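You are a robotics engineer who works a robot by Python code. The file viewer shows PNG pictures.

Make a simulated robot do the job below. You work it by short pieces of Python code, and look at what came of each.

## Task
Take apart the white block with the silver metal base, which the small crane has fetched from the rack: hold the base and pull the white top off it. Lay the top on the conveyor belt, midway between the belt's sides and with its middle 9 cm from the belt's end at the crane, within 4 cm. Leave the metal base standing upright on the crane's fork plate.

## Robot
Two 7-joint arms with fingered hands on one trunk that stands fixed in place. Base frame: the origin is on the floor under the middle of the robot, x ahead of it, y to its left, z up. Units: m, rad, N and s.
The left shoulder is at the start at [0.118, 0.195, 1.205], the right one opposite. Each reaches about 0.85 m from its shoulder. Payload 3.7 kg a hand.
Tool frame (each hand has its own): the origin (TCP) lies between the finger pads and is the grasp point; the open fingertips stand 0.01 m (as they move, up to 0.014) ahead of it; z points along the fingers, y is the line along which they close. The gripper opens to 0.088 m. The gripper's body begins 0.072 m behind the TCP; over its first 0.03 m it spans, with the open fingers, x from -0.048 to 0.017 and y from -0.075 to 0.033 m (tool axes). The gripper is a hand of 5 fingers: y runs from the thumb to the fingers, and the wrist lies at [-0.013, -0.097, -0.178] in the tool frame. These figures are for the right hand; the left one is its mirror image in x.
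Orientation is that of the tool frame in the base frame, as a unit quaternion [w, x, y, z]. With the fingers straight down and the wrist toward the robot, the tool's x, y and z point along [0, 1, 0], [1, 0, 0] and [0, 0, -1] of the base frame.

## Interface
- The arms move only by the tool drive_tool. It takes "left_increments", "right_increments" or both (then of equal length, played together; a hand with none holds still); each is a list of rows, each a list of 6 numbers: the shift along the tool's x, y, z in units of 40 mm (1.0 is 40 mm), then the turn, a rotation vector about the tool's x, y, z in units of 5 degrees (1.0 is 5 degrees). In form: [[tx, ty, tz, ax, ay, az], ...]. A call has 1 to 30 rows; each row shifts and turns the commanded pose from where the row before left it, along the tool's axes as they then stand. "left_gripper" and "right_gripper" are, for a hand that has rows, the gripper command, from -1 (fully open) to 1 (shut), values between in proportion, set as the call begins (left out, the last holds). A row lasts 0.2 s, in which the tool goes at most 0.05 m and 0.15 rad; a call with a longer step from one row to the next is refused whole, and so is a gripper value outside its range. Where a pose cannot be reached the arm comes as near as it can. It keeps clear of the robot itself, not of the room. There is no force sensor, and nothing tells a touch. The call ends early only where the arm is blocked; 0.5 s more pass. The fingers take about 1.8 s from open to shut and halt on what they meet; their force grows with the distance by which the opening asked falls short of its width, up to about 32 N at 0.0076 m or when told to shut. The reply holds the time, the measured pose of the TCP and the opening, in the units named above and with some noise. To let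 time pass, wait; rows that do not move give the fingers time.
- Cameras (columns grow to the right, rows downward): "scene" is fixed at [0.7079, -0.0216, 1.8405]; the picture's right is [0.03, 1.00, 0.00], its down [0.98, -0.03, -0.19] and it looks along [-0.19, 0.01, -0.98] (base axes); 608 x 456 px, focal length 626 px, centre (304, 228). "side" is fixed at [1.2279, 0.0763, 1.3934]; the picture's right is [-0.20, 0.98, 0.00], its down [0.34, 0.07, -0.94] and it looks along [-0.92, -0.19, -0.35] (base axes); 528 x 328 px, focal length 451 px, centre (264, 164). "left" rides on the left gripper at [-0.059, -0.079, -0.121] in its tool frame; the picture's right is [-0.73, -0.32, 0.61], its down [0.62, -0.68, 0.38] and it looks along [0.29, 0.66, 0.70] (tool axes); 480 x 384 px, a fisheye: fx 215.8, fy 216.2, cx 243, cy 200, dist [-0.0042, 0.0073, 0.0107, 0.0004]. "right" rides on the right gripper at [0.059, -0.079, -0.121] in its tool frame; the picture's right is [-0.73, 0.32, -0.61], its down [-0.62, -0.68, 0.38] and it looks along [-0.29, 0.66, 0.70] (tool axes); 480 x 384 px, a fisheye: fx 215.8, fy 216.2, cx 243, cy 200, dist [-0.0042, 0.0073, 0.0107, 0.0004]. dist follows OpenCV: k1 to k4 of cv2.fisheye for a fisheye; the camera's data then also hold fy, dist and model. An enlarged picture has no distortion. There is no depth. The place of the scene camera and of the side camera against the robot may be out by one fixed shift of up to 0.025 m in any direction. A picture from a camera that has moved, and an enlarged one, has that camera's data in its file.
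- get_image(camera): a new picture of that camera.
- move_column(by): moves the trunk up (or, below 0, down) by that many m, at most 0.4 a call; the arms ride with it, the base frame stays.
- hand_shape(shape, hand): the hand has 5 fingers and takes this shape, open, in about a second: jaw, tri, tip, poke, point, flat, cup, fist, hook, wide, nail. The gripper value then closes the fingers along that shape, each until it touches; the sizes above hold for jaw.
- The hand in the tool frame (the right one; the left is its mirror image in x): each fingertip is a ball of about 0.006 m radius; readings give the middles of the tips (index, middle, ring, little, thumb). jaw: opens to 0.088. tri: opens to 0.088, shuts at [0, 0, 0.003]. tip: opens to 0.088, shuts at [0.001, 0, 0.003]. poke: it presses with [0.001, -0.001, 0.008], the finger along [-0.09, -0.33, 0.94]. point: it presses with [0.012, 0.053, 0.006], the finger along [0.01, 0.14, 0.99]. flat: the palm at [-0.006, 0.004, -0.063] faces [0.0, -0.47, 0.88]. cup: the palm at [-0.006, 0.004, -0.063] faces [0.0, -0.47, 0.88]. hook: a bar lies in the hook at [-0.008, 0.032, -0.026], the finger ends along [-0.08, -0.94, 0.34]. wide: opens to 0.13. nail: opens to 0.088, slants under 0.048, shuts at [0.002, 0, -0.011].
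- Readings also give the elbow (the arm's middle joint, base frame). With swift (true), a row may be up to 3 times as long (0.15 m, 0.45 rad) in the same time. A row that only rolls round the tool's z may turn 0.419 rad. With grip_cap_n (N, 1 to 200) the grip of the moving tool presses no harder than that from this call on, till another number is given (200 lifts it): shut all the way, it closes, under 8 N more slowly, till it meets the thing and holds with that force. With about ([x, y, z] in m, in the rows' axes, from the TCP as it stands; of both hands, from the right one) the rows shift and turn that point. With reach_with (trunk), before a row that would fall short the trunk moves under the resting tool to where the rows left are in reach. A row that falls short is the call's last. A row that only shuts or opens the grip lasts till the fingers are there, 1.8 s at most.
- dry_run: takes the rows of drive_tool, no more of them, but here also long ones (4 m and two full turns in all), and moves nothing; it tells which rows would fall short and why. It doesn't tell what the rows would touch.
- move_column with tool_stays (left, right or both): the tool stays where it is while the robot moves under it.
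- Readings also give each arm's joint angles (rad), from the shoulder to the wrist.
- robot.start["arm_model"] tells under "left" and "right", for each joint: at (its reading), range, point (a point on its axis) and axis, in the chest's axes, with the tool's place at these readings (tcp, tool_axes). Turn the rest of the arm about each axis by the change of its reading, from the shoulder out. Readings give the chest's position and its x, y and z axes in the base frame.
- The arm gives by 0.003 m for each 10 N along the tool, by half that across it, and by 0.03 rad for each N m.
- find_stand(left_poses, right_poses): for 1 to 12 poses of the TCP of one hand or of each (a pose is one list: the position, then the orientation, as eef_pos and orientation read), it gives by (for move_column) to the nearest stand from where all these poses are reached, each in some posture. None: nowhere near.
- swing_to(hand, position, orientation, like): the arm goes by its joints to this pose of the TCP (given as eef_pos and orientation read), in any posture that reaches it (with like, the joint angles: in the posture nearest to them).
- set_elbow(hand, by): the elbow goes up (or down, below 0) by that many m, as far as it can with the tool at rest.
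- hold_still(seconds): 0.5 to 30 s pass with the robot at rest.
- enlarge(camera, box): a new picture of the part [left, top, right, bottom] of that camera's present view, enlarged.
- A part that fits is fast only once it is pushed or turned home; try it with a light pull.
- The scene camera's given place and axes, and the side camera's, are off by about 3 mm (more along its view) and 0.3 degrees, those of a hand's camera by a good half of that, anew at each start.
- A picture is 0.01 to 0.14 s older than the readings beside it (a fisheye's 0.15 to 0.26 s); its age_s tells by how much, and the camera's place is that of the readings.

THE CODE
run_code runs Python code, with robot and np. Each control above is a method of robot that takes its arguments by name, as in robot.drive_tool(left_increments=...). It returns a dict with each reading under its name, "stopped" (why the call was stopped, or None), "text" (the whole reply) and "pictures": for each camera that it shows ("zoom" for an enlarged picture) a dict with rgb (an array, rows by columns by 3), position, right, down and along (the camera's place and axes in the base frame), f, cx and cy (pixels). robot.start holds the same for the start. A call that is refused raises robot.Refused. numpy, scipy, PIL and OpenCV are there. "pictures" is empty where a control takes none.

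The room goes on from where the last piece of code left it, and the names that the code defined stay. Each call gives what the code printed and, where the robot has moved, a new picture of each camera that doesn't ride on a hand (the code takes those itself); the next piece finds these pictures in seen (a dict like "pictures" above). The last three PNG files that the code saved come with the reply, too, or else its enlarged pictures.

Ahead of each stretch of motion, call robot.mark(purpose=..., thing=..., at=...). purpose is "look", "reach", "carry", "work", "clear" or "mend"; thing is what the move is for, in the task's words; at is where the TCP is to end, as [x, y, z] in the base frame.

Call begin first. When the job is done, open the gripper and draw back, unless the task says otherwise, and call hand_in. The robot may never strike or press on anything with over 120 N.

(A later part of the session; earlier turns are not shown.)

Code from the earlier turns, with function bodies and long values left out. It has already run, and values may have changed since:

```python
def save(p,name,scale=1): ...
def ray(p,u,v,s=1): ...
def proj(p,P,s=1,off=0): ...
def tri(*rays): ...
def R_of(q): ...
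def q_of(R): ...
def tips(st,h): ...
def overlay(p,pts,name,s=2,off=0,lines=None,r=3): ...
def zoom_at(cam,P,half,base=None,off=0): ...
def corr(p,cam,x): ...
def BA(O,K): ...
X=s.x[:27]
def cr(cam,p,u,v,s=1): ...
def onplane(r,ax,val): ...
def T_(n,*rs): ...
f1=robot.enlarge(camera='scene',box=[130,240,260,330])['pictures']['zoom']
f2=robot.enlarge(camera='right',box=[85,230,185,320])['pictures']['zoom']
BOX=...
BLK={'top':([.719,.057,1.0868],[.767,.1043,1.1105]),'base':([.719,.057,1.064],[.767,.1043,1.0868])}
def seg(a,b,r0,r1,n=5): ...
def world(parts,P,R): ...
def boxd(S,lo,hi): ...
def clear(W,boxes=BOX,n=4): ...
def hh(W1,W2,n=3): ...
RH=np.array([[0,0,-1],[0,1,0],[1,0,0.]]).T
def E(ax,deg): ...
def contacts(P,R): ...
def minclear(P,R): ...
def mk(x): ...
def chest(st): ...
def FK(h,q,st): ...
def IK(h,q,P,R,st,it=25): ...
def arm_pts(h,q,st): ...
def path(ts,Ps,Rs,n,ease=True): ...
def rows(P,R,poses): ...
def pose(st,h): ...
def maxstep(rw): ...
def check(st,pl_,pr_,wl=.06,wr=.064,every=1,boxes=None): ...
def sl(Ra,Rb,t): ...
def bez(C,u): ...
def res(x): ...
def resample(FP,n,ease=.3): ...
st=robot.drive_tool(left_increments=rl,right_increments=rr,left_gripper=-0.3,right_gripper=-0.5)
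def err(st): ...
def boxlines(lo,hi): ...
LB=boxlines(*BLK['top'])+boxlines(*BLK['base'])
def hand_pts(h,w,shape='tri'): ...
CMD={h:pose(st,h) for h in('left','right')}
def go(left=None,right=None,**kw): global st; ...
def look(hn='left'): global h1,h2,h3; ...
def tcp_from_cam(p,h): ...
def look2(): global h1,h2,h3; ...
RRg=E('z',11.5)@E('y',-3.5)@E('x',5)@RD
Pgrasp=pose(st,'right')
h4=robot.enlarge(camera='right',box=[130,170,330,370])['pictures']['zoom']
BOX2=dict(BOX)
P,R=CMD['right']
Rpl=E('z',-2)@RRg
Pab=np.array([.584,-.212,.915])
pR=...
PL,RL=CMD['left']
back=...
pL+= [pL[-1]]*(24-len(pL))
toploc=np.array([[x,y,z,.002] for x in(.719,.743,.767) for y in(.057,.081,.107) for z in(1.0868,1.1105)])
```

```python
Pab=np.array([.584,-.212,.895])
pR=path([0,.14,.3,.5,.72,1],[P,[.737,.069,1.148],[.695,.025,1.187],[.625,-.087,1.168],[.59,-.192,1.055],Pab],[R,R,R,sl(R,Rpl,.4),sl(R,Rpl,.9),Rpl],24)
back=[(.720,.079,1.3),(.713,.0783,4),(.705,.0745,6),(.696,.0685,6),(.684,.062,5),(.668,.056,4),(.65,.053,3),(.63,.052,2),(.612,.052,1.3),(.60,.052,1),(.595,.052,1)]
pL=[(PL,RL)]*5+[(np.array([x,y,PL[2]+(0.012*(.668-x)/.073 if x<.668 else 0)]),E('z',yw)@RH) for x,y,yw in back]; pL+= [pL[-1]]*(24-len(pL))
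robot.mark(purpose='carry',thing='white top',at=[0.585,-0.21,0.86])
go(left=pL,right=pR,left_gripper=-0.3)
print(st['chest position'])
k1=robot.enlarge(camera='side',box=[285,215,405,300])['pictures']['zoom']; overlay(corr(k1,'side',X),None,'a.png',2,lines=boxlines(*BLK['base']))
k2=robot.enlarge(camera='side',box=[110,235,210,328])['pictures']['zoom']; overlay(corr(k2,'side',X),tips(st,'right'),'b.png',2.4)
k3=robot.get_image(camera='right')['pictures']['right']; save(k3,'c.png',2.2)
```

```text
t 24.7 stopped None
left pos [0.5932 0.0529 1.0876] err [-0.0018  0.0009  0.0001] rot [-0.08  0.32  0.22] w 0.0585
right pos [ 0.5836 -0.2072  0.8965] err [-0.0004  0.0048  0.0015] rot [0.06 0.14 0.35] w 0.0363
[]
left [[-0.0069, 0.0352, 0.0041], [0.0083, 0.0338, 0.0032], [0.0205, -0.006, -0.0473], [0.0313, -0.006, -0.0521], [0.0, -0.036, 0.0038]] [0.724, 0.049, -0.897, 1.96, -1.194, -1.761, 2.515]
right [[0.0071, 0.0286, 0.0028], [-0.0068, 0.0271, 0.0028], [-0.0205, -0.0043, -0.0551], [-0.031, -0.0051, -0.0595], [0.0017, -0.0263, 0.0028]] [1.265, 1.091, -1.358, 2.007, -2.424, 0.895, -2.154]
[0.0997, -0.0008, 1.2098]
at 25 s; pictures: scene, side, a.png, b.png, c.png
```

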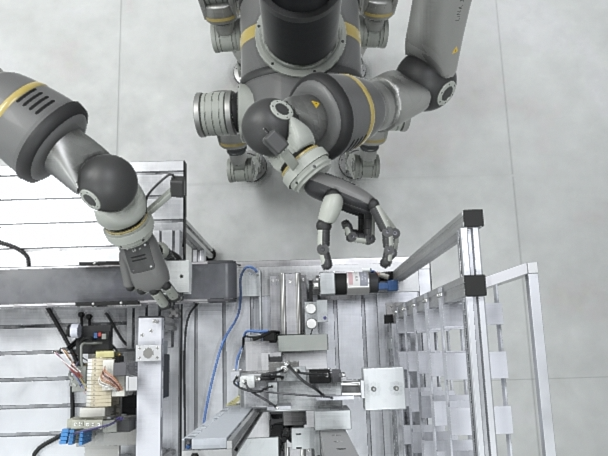

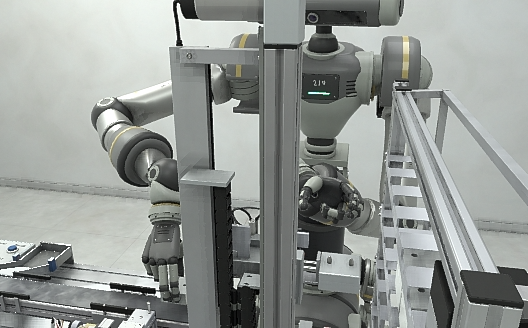

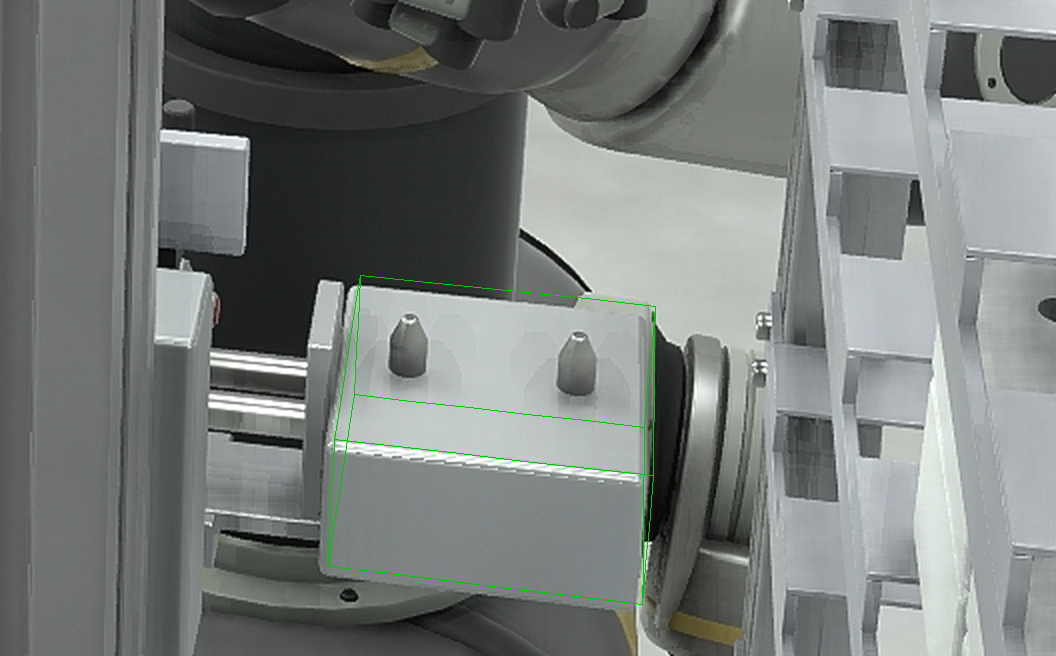

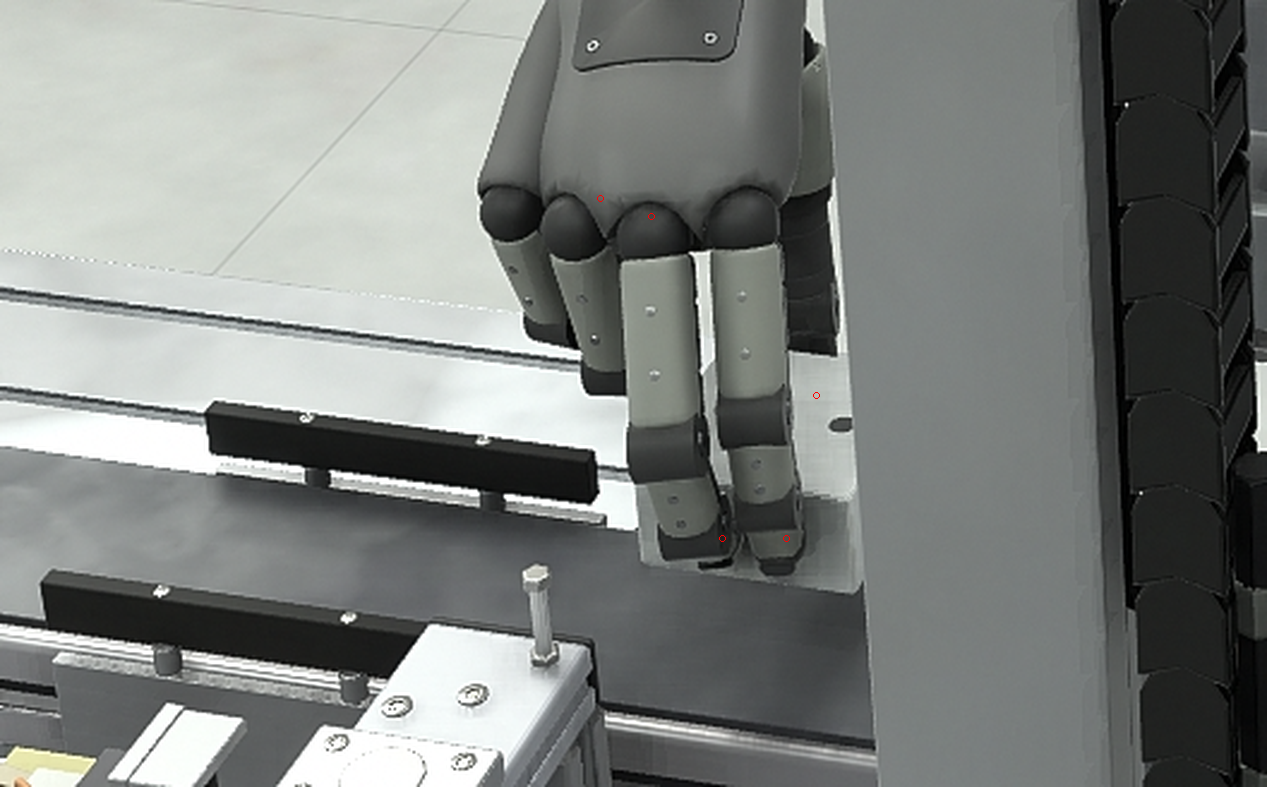

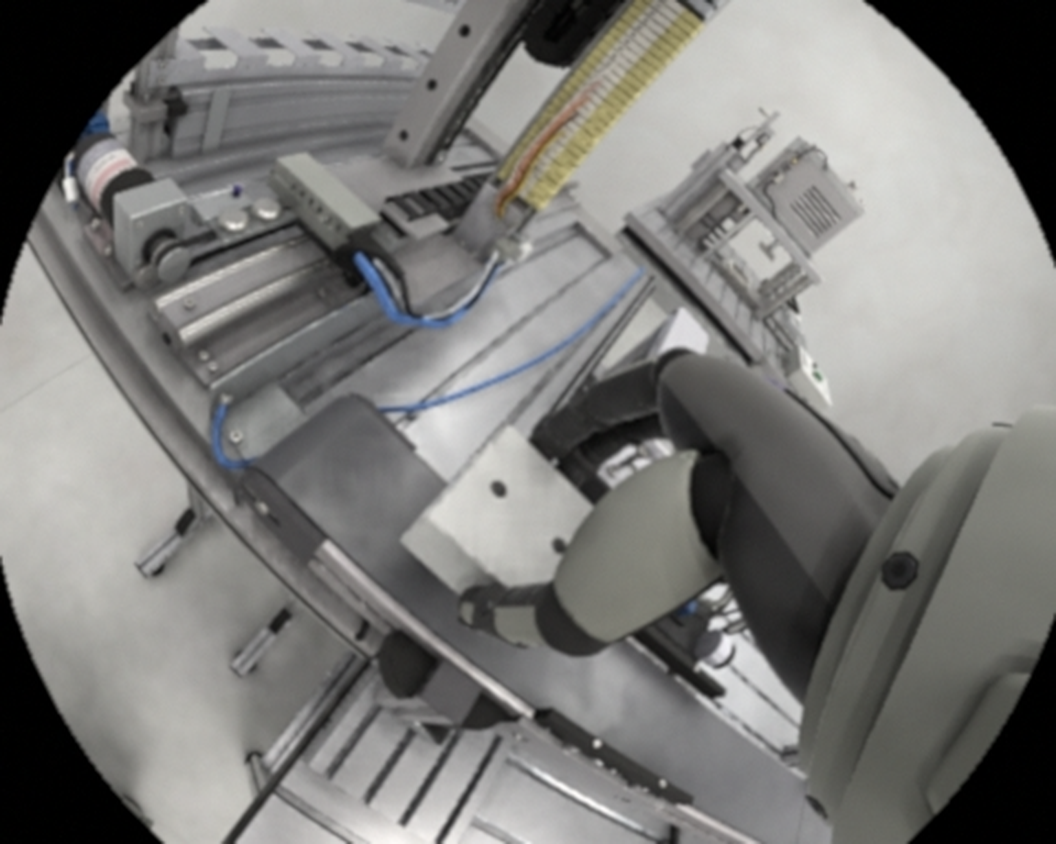

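```python
m1=robot.enlarge(camera='scene',box=[130,240,260,330])['pictures']['zoom']; save(m1,'a.png',1.6)
m2=robot.enlarge(camera='right',box=[100,170,280,350])['pictures']['zoom']; save(m2,'b.png',2)
m3=robot.enlarge(camera='side',box=[120,270,200,325])['pictures']['zoom']; save(m3,'c.png',2)
```

```text
at 25 s; pictures: a.png, b.png, c.png
```

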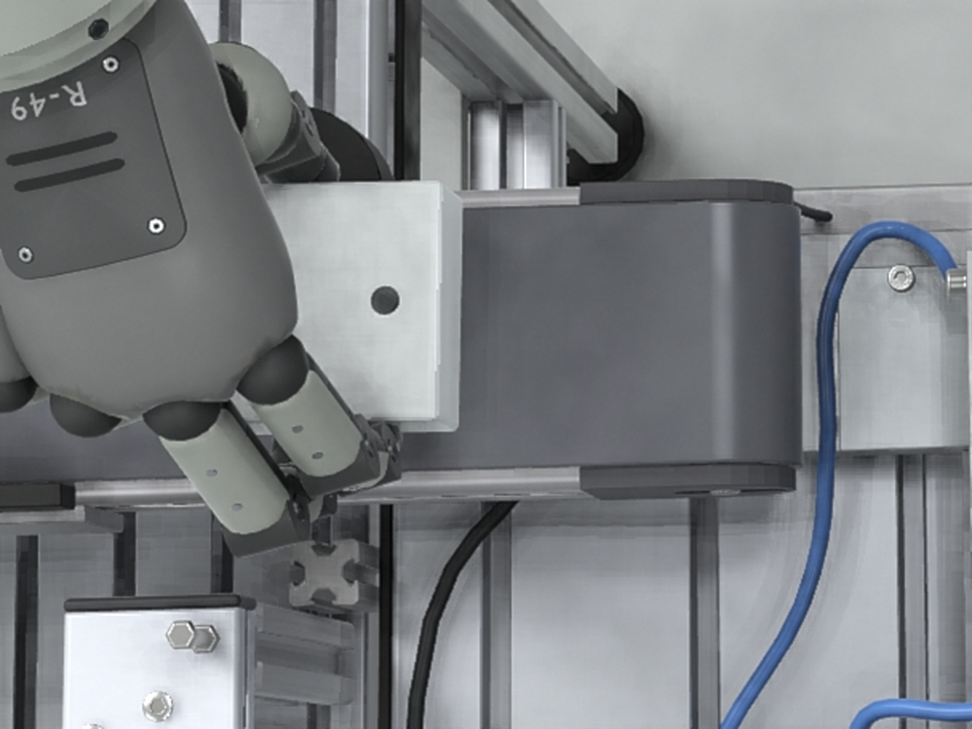

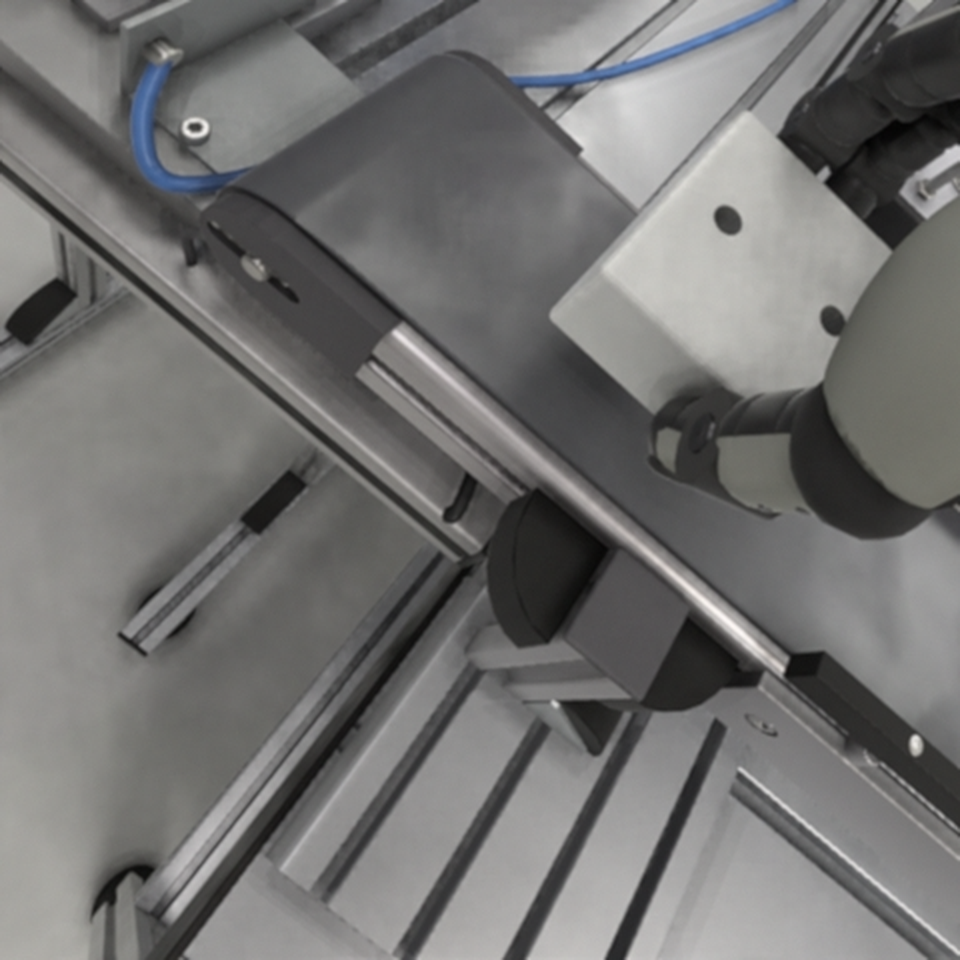

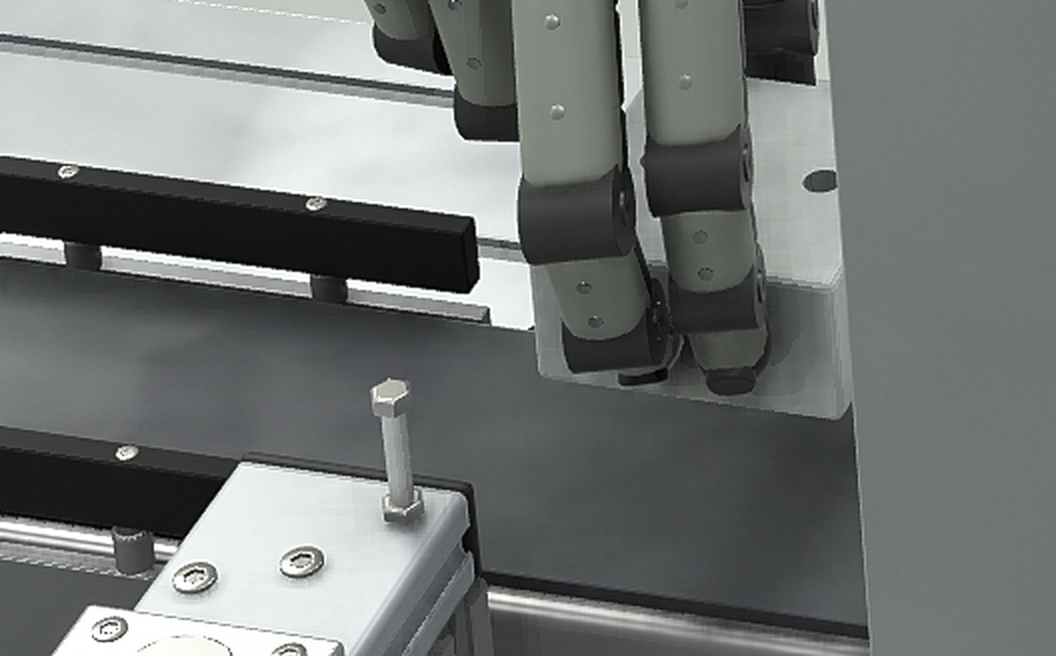

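```python
rr_=lambda u,v: ray(m2,u,v,2)
T_('hole fixed',cr('scene',m1,385,300,1.6),cr('side',m3,820,181,2))
T_('hole scene+right',cr('scene',m1,385,300,1.6),rr_(728,220))
T_('far +y bottom',cr('scene',m1,458,431,1.6),cr('side',m3,838,420,2))
T_('far +y top',cr('scene',m1,438,418,1.6),cr('side',m3,834,286,2))
T_('far +y top R',cr('scene',m1,438,418,1.6),rr_(748,110))
T_('near +y top R',cr('scene',m1,440,181,1.6),rr_(602,270))
T_('near +y bot R',cr('scene',m1,463,195,1.6),rr_(549,316))
T_('belt near edge R',cr('scene',m1,580,205,1.6),rr_(403,317))
T_('belt far edge R',cr('scene',m1,580,466,1.6),rr_(574,154))
T_('belt near edge RR',cr('right',f2,404,366,2),rr_(403,317))
print('far -y bottom',onplane(cr('side',m3,540,376,2),0,0.608))
print('belt far edge',onplane(cr('side',m3,600,586,2),0,0.6125),onplane(cr('side',m3,850,621,2),0,0.6125))
print('belt near edge',onplane(cr('side',m3,500,326,2),0,0.5575),onplane(cr('side',m3,200,281,2),0,0.5575))
print(tcp_from_cam(m2,'right')[0])
```

```text
hole fixed [ 0.5841 -0.1925  0.9055] 0.0005
hole scene+right [ 0.584  -0.1922  0.9056] 0.0002
far +y bottom [ 0.6084 -0.1819  0.8824] 0.0004
far +y top [ 0.6078 -0.1815  0.9055] 0.0002
far +y top R [ 0.6078 -0.1818  0.9056] 0.0005
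near +y top R [ 0.5603 -0.1815  0.9045] 0.0
near +y bot R [ 0.56   -0.181   0.8822] 0.0003
belt near edge R [ 0.5576 -0.1618  0.8468] 0.0003
belt far edge R [ 0.6131 -0.1614  0.8487] 0.0004
belt near edge RR [ 0.557  -0.1624  0.8487] 0.0007
far -y bottom [ 0.608  -0.2292  0.8826]
belt far edge [ 0.6125 -0.2205  0.8496] [ 0.6125 -0.181   0.8498]
belt near edge [ 0.5575 -0.2612  0.8497] [ 0.5575 -0.3132  0.8506]
[ 0.5858 -0.2082  0.8967]
at 25 s; pictures: none, as the robot has not moved
```

```python
robot.mark(purpose='carry',thing='white top',at=[0.585,-0.21,0.863])
P,R=CMD['right']; D=np.array([.001,-.0025,-.0338])
go(right=[(P+D*t,R) for t in(.22,.48,.70,.86,.95,1.0)])
m1=robot.enlarge(camera='scene',box=[130,240,260,330])['pictures']['zoom']; save(m1,'a.png',1.6)
m2=robot.enlarge(camera='right',box=[100,170,280,350])['pictures']['zoom']; save(m2,'b.png',2)
m3=robot.enlarge(camera='side',box=[120,270,200,325])['pictures']['zoom']; save(m3,'c.png',2)
```

```text
t 26.3 stopped None
left pos [0.5928 0.053  1.0876] err [-0.0022  0.001   0.0001] rot [-0.08  0.32  0.22] w 0.0585
right pos [ 0.5857 -0.2129  0.8655] err [0.0007 0.0016 0.0043] rot [ 0.08 -0.01  0.18] w 0.0364
[]
right [[0.0071, 0.0286, 0.0028], [-0.0068, 0.0271, 0.0028], [-0.0205, -0.0043, -0.0551], [-0.031, -0.0051, -0.0595], [0.001, -0.0272, 0.0018]] [1.206, 1.07, -1.374, 1.948, -2.487, 0.831, -2.14]
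at 26 s; pictures: scene, side, a.png, b.png, c.png
```

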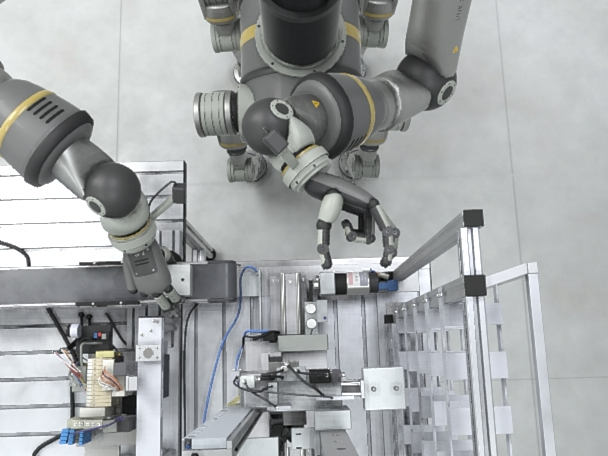

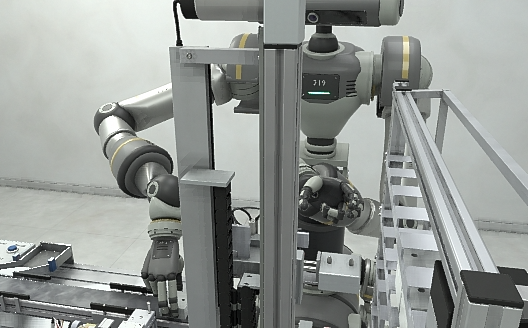

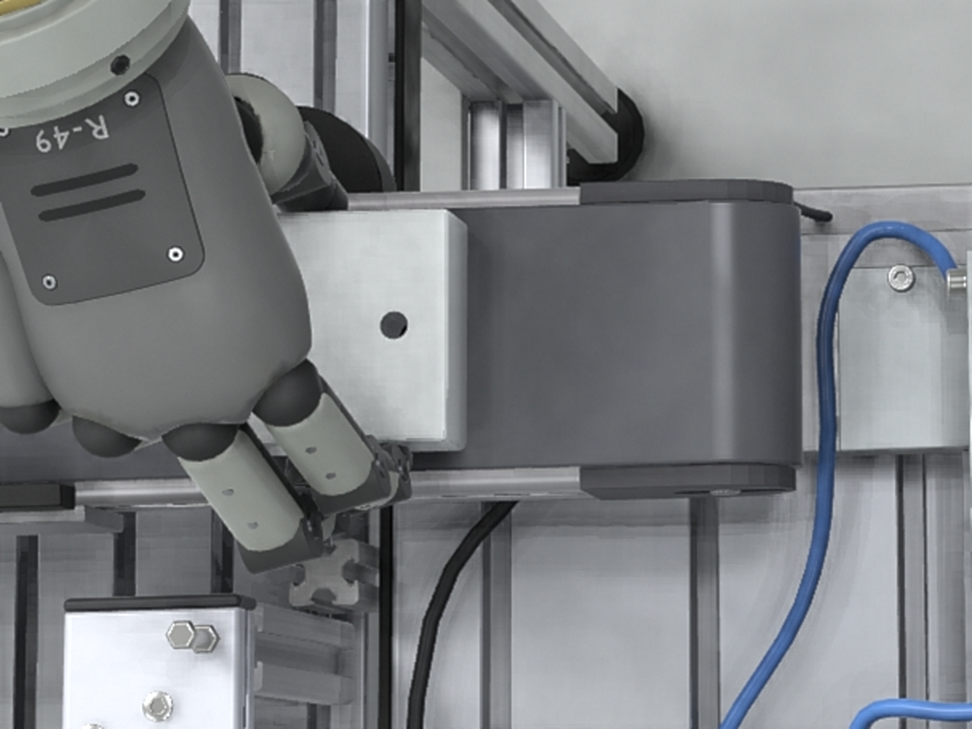

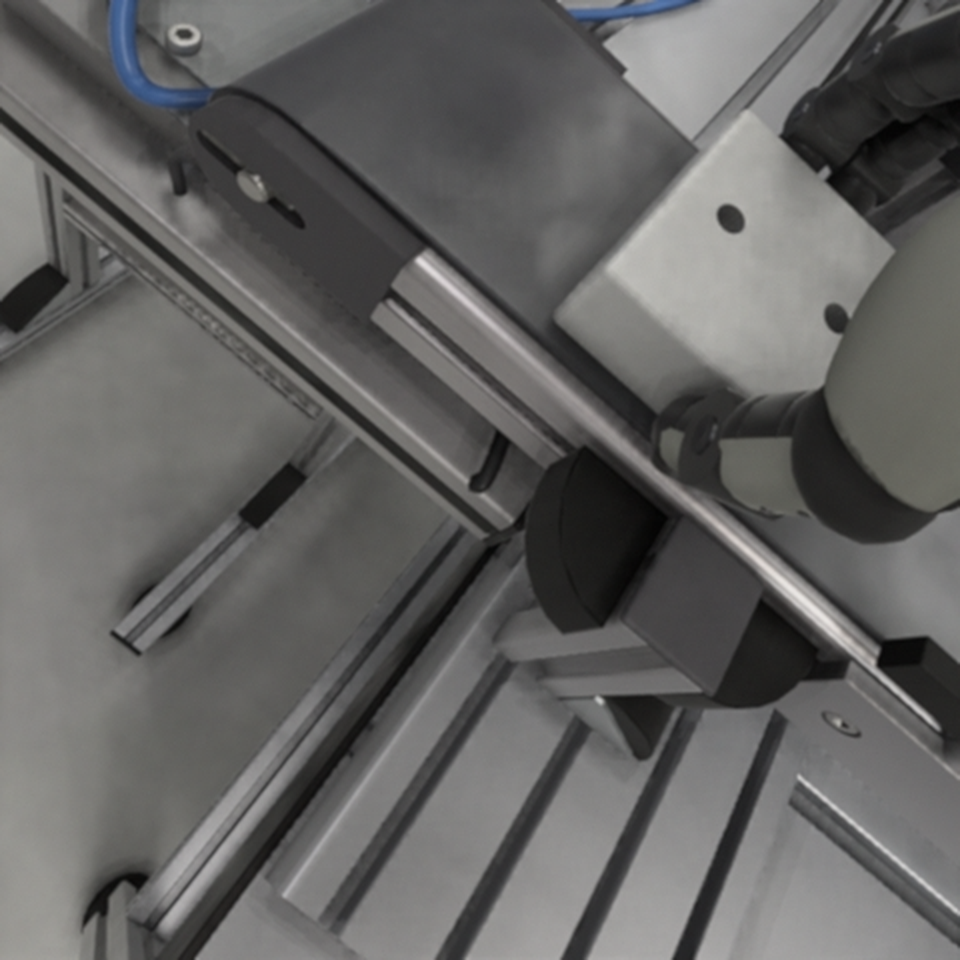

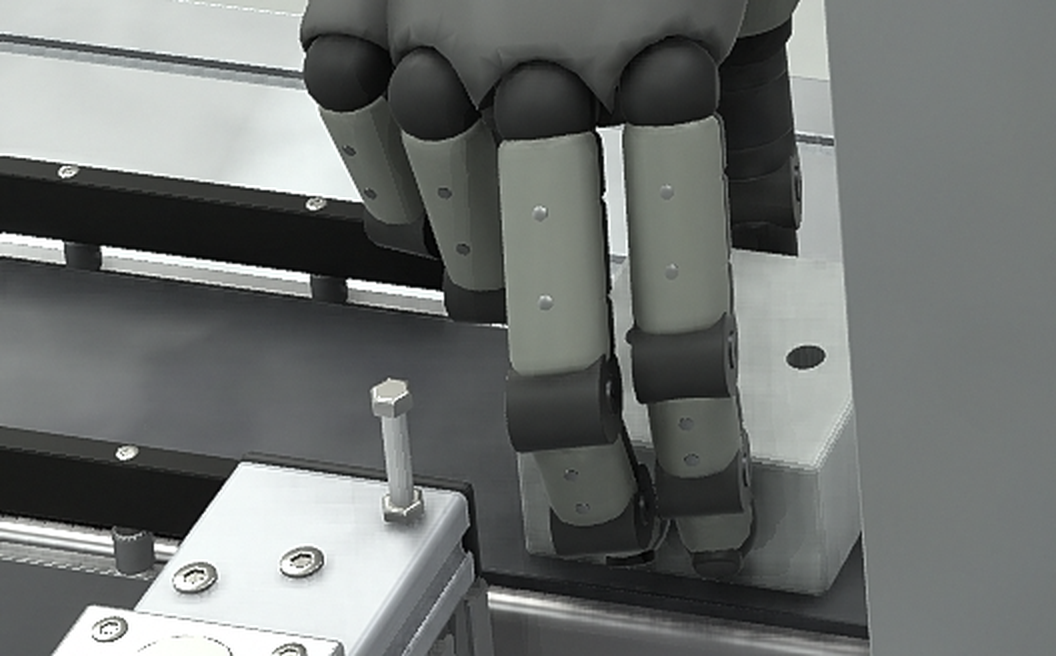

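```python
T_('hole',cr('scene',m1,394,325,1.6),cr('side',m3,806,357,2))
T_('far +y bottom',cr('scene',m1,466,450,1.6),cr('side',m3,822,597,2))
T_('near +y bot R',cr('scene',m1,468,224,1.6),ray(m2,553,316,2))
print('far -y bottom',onplane(cr('side',m3,527,553,2),0,0.609))
print('belt far edge',onplane(cr('side',m3,800,613,2),0,0.6127))
P,R=CMD['right']
for w in(.058,.062): print(clear(world(hand_pts('right',w),*pose(st,'right')),BOX2,4))
```

```text
hole [ 0.5855 -0.1964  0.8743] 0.0003
far +y bottom [ 0.6095 -0.1859  0.8508] 0.0006
near +y bot R [ 0.5621 -0.1849  0.8534] 0.0001
far -y bottom [ 0.609  -0.2336  0.8507]
belt far edge [ 0.6127 -0.1887  0.8501]
[(0.0019, 'middle', 'stand'), (0.0067, 'middle', 'bolt'), (0.0067, 'thumb', 'belt'), (0.0111, 'middle', 'belt')]
[(0.0016, 'middle', 'stand'), (0.0065, 'middle', 'bolt'), (0.0067, 'thumb', 'belt'), (0.0115, 'middle', 'belt')]
at 26 s; pictures: none, as the robot has not moved
```

```python
robot.mark(purpose='clear',thing='white top',at=[0.562,-0.255,0.99])
P,R=CMD['right']
hold=[(P+[0,0,.001],R),(P+[0,0,.002],R),(P+[0,0,.0028],R),(P+[0,0,.003],R)]
P1=hold[-1][0]
up=path([0,.3,.6,1],[P1,P1+[-.0005,0,.03],P1+[-.008,-.012,.078],np.array([.562,-.255,.99])],[R]*4,9)
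BOX3=dict(BOX2); BOX3['TOP']=([.5615,-.2335,.85],[.6095,-.1855,.8745])
print([clear(world(hand_pts('right',.056),p+[0.0005,.0016,.0015],r),BOX3,1) for p,r in hold[-1:]+up])
go(right=hold+up,right_gripper=-0.28)
m1=robot.enlarge(camera='scene',box=[130,240,260,330])['pictures']['zoom']; save(m1,'a.png',1.6)
m3=robot.enlarge(camera='side',box=[120,270,200,325])['pictures']['zoom']; save(m3,'b.png',2)
m4=robot.enlarge(camera='scene',box=[335,350,425,420])['pictures']['zoom']; overlay(corr(m4,'scene',X),None,'c.png',1.6,lines=boxlines(*BLK['base']))
```

```text
[[(0.0021, 'middle', 'stand')], [(0.0024, 'index', 'TOP')], [(0.004, 'thumb', 'TOP')], [(0.0104, 'middle', 'bolt')], [(0.0166, 'middle', 'bolt')], [(0.0341, 'middle', 'bolt')], [(0.0501, 'middle', 'bolt')], [(0.0651, 'middle', 'bolt')], [(0.0777, 'middle', 'bolt')], [(0.0866, 'middle', 'bolt')]]
t 29.4 stopped None
left pos [0.5933 0.0528 1.0877] err [-0.0017  0.0008  0.0002] rot [-0.08  0.32  0.22] w 0.0585
right pos [ 0.5608 -0.2518  0.9909] err [-0.0012  0.0032  0.0009] rot [-0.03  0.22  0.35] w 0.0569
[]
right [[0.0063, 0.0344, 0.0043], [-0.0065, 0.0347, 0.0033], [-0.0211, -0.0063, -0.0471], [-0.0299, -0.0067, -0.0518], [-0.0003, -0.0352, 0.0021]] [1.419, 1.286, -1.285, 2.142, -2.136, 0.976, -2.307]
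at 29 s; pictures: scene, side, a.png, b.png, c.png
```

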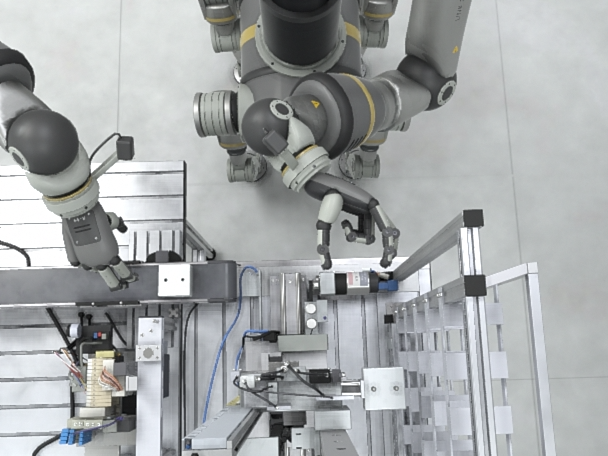

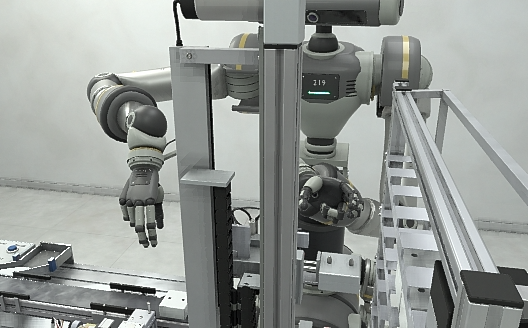

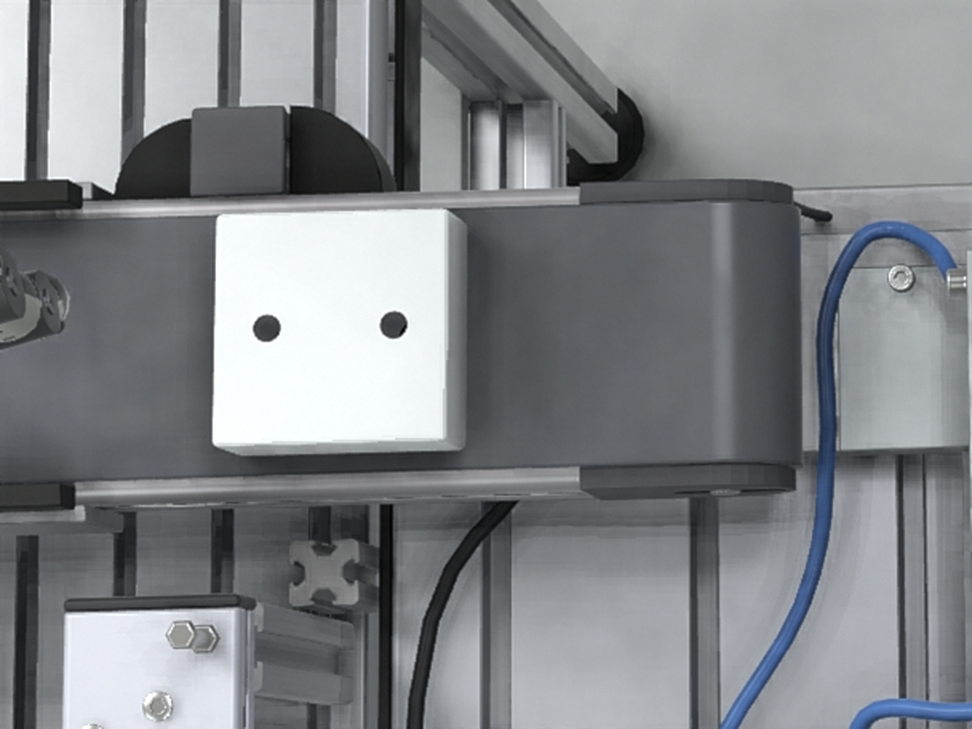

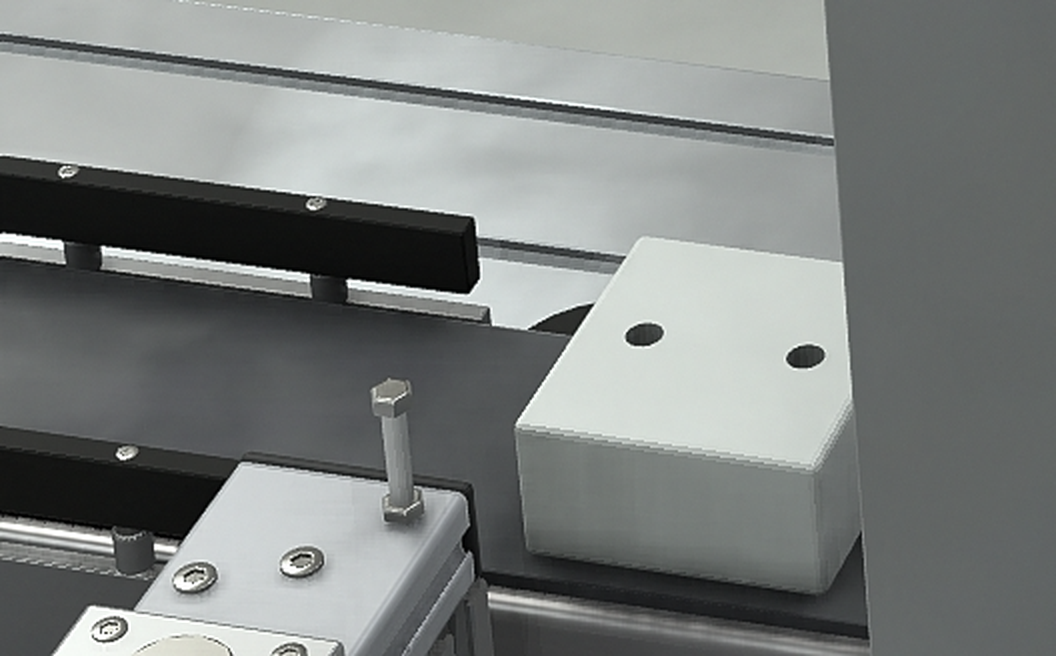

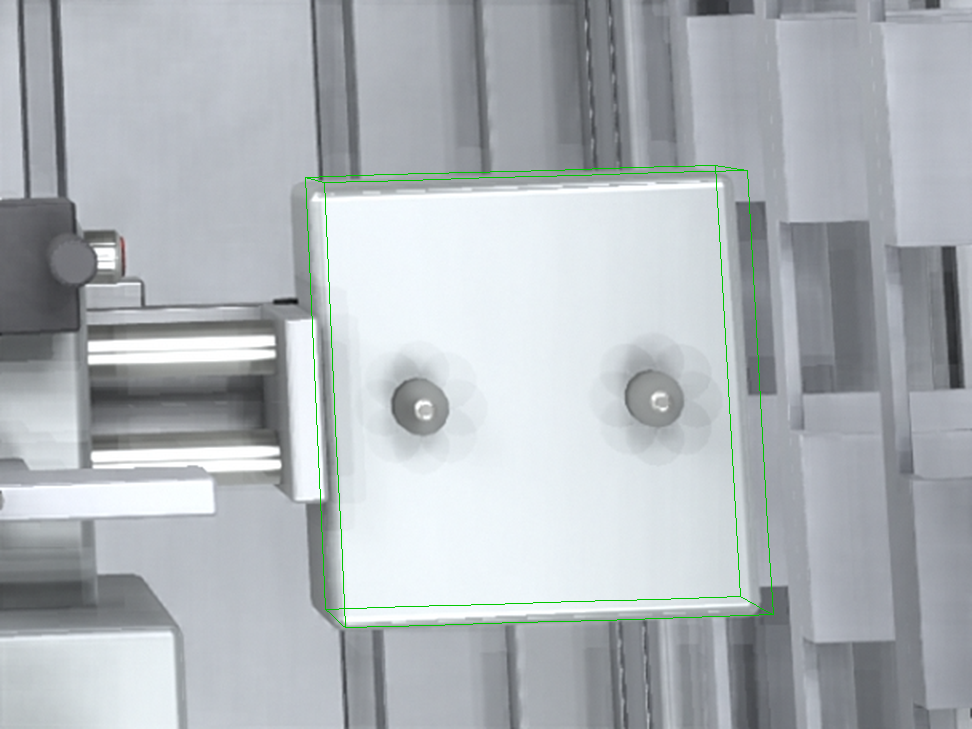

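```python
a_=T_('hole1',cr('scene',m1,266,328,1.6),cr('side',m3,644,334,2)); b_=T_('hole2',cr('scene',m1,394,325,1.6),cr('side',m3,805,356,2))
c_=(a_+b_)/2; end=onplane(cr('scene',m1,800,330,1.6),2,0.836)
e1_=onplane(cr('scene',m1,480,209,1.6),2,0.85); e2_=onplane(cr('scene',m1,480,469,1.6),2,0.85)
print('centre',c_,'from end',end[1]-c_[1],'off middle',c_[0]-(e1_[0]+e2_[0])/2)
```

```text
hole1 [ 0.5853 -0.2227  0.8744] 0.0003
hole2 [ 0.5855 -0.1965  0.8745] 0.0004
centre [ 0.5854 -0.2096  0.8744] from end 0.0927546612500834 off middle -0.00045353867832154116
at 29 s; pictures: none, as the robot has not moved
```

Request:
hand_in()

```text
Handed in.
```

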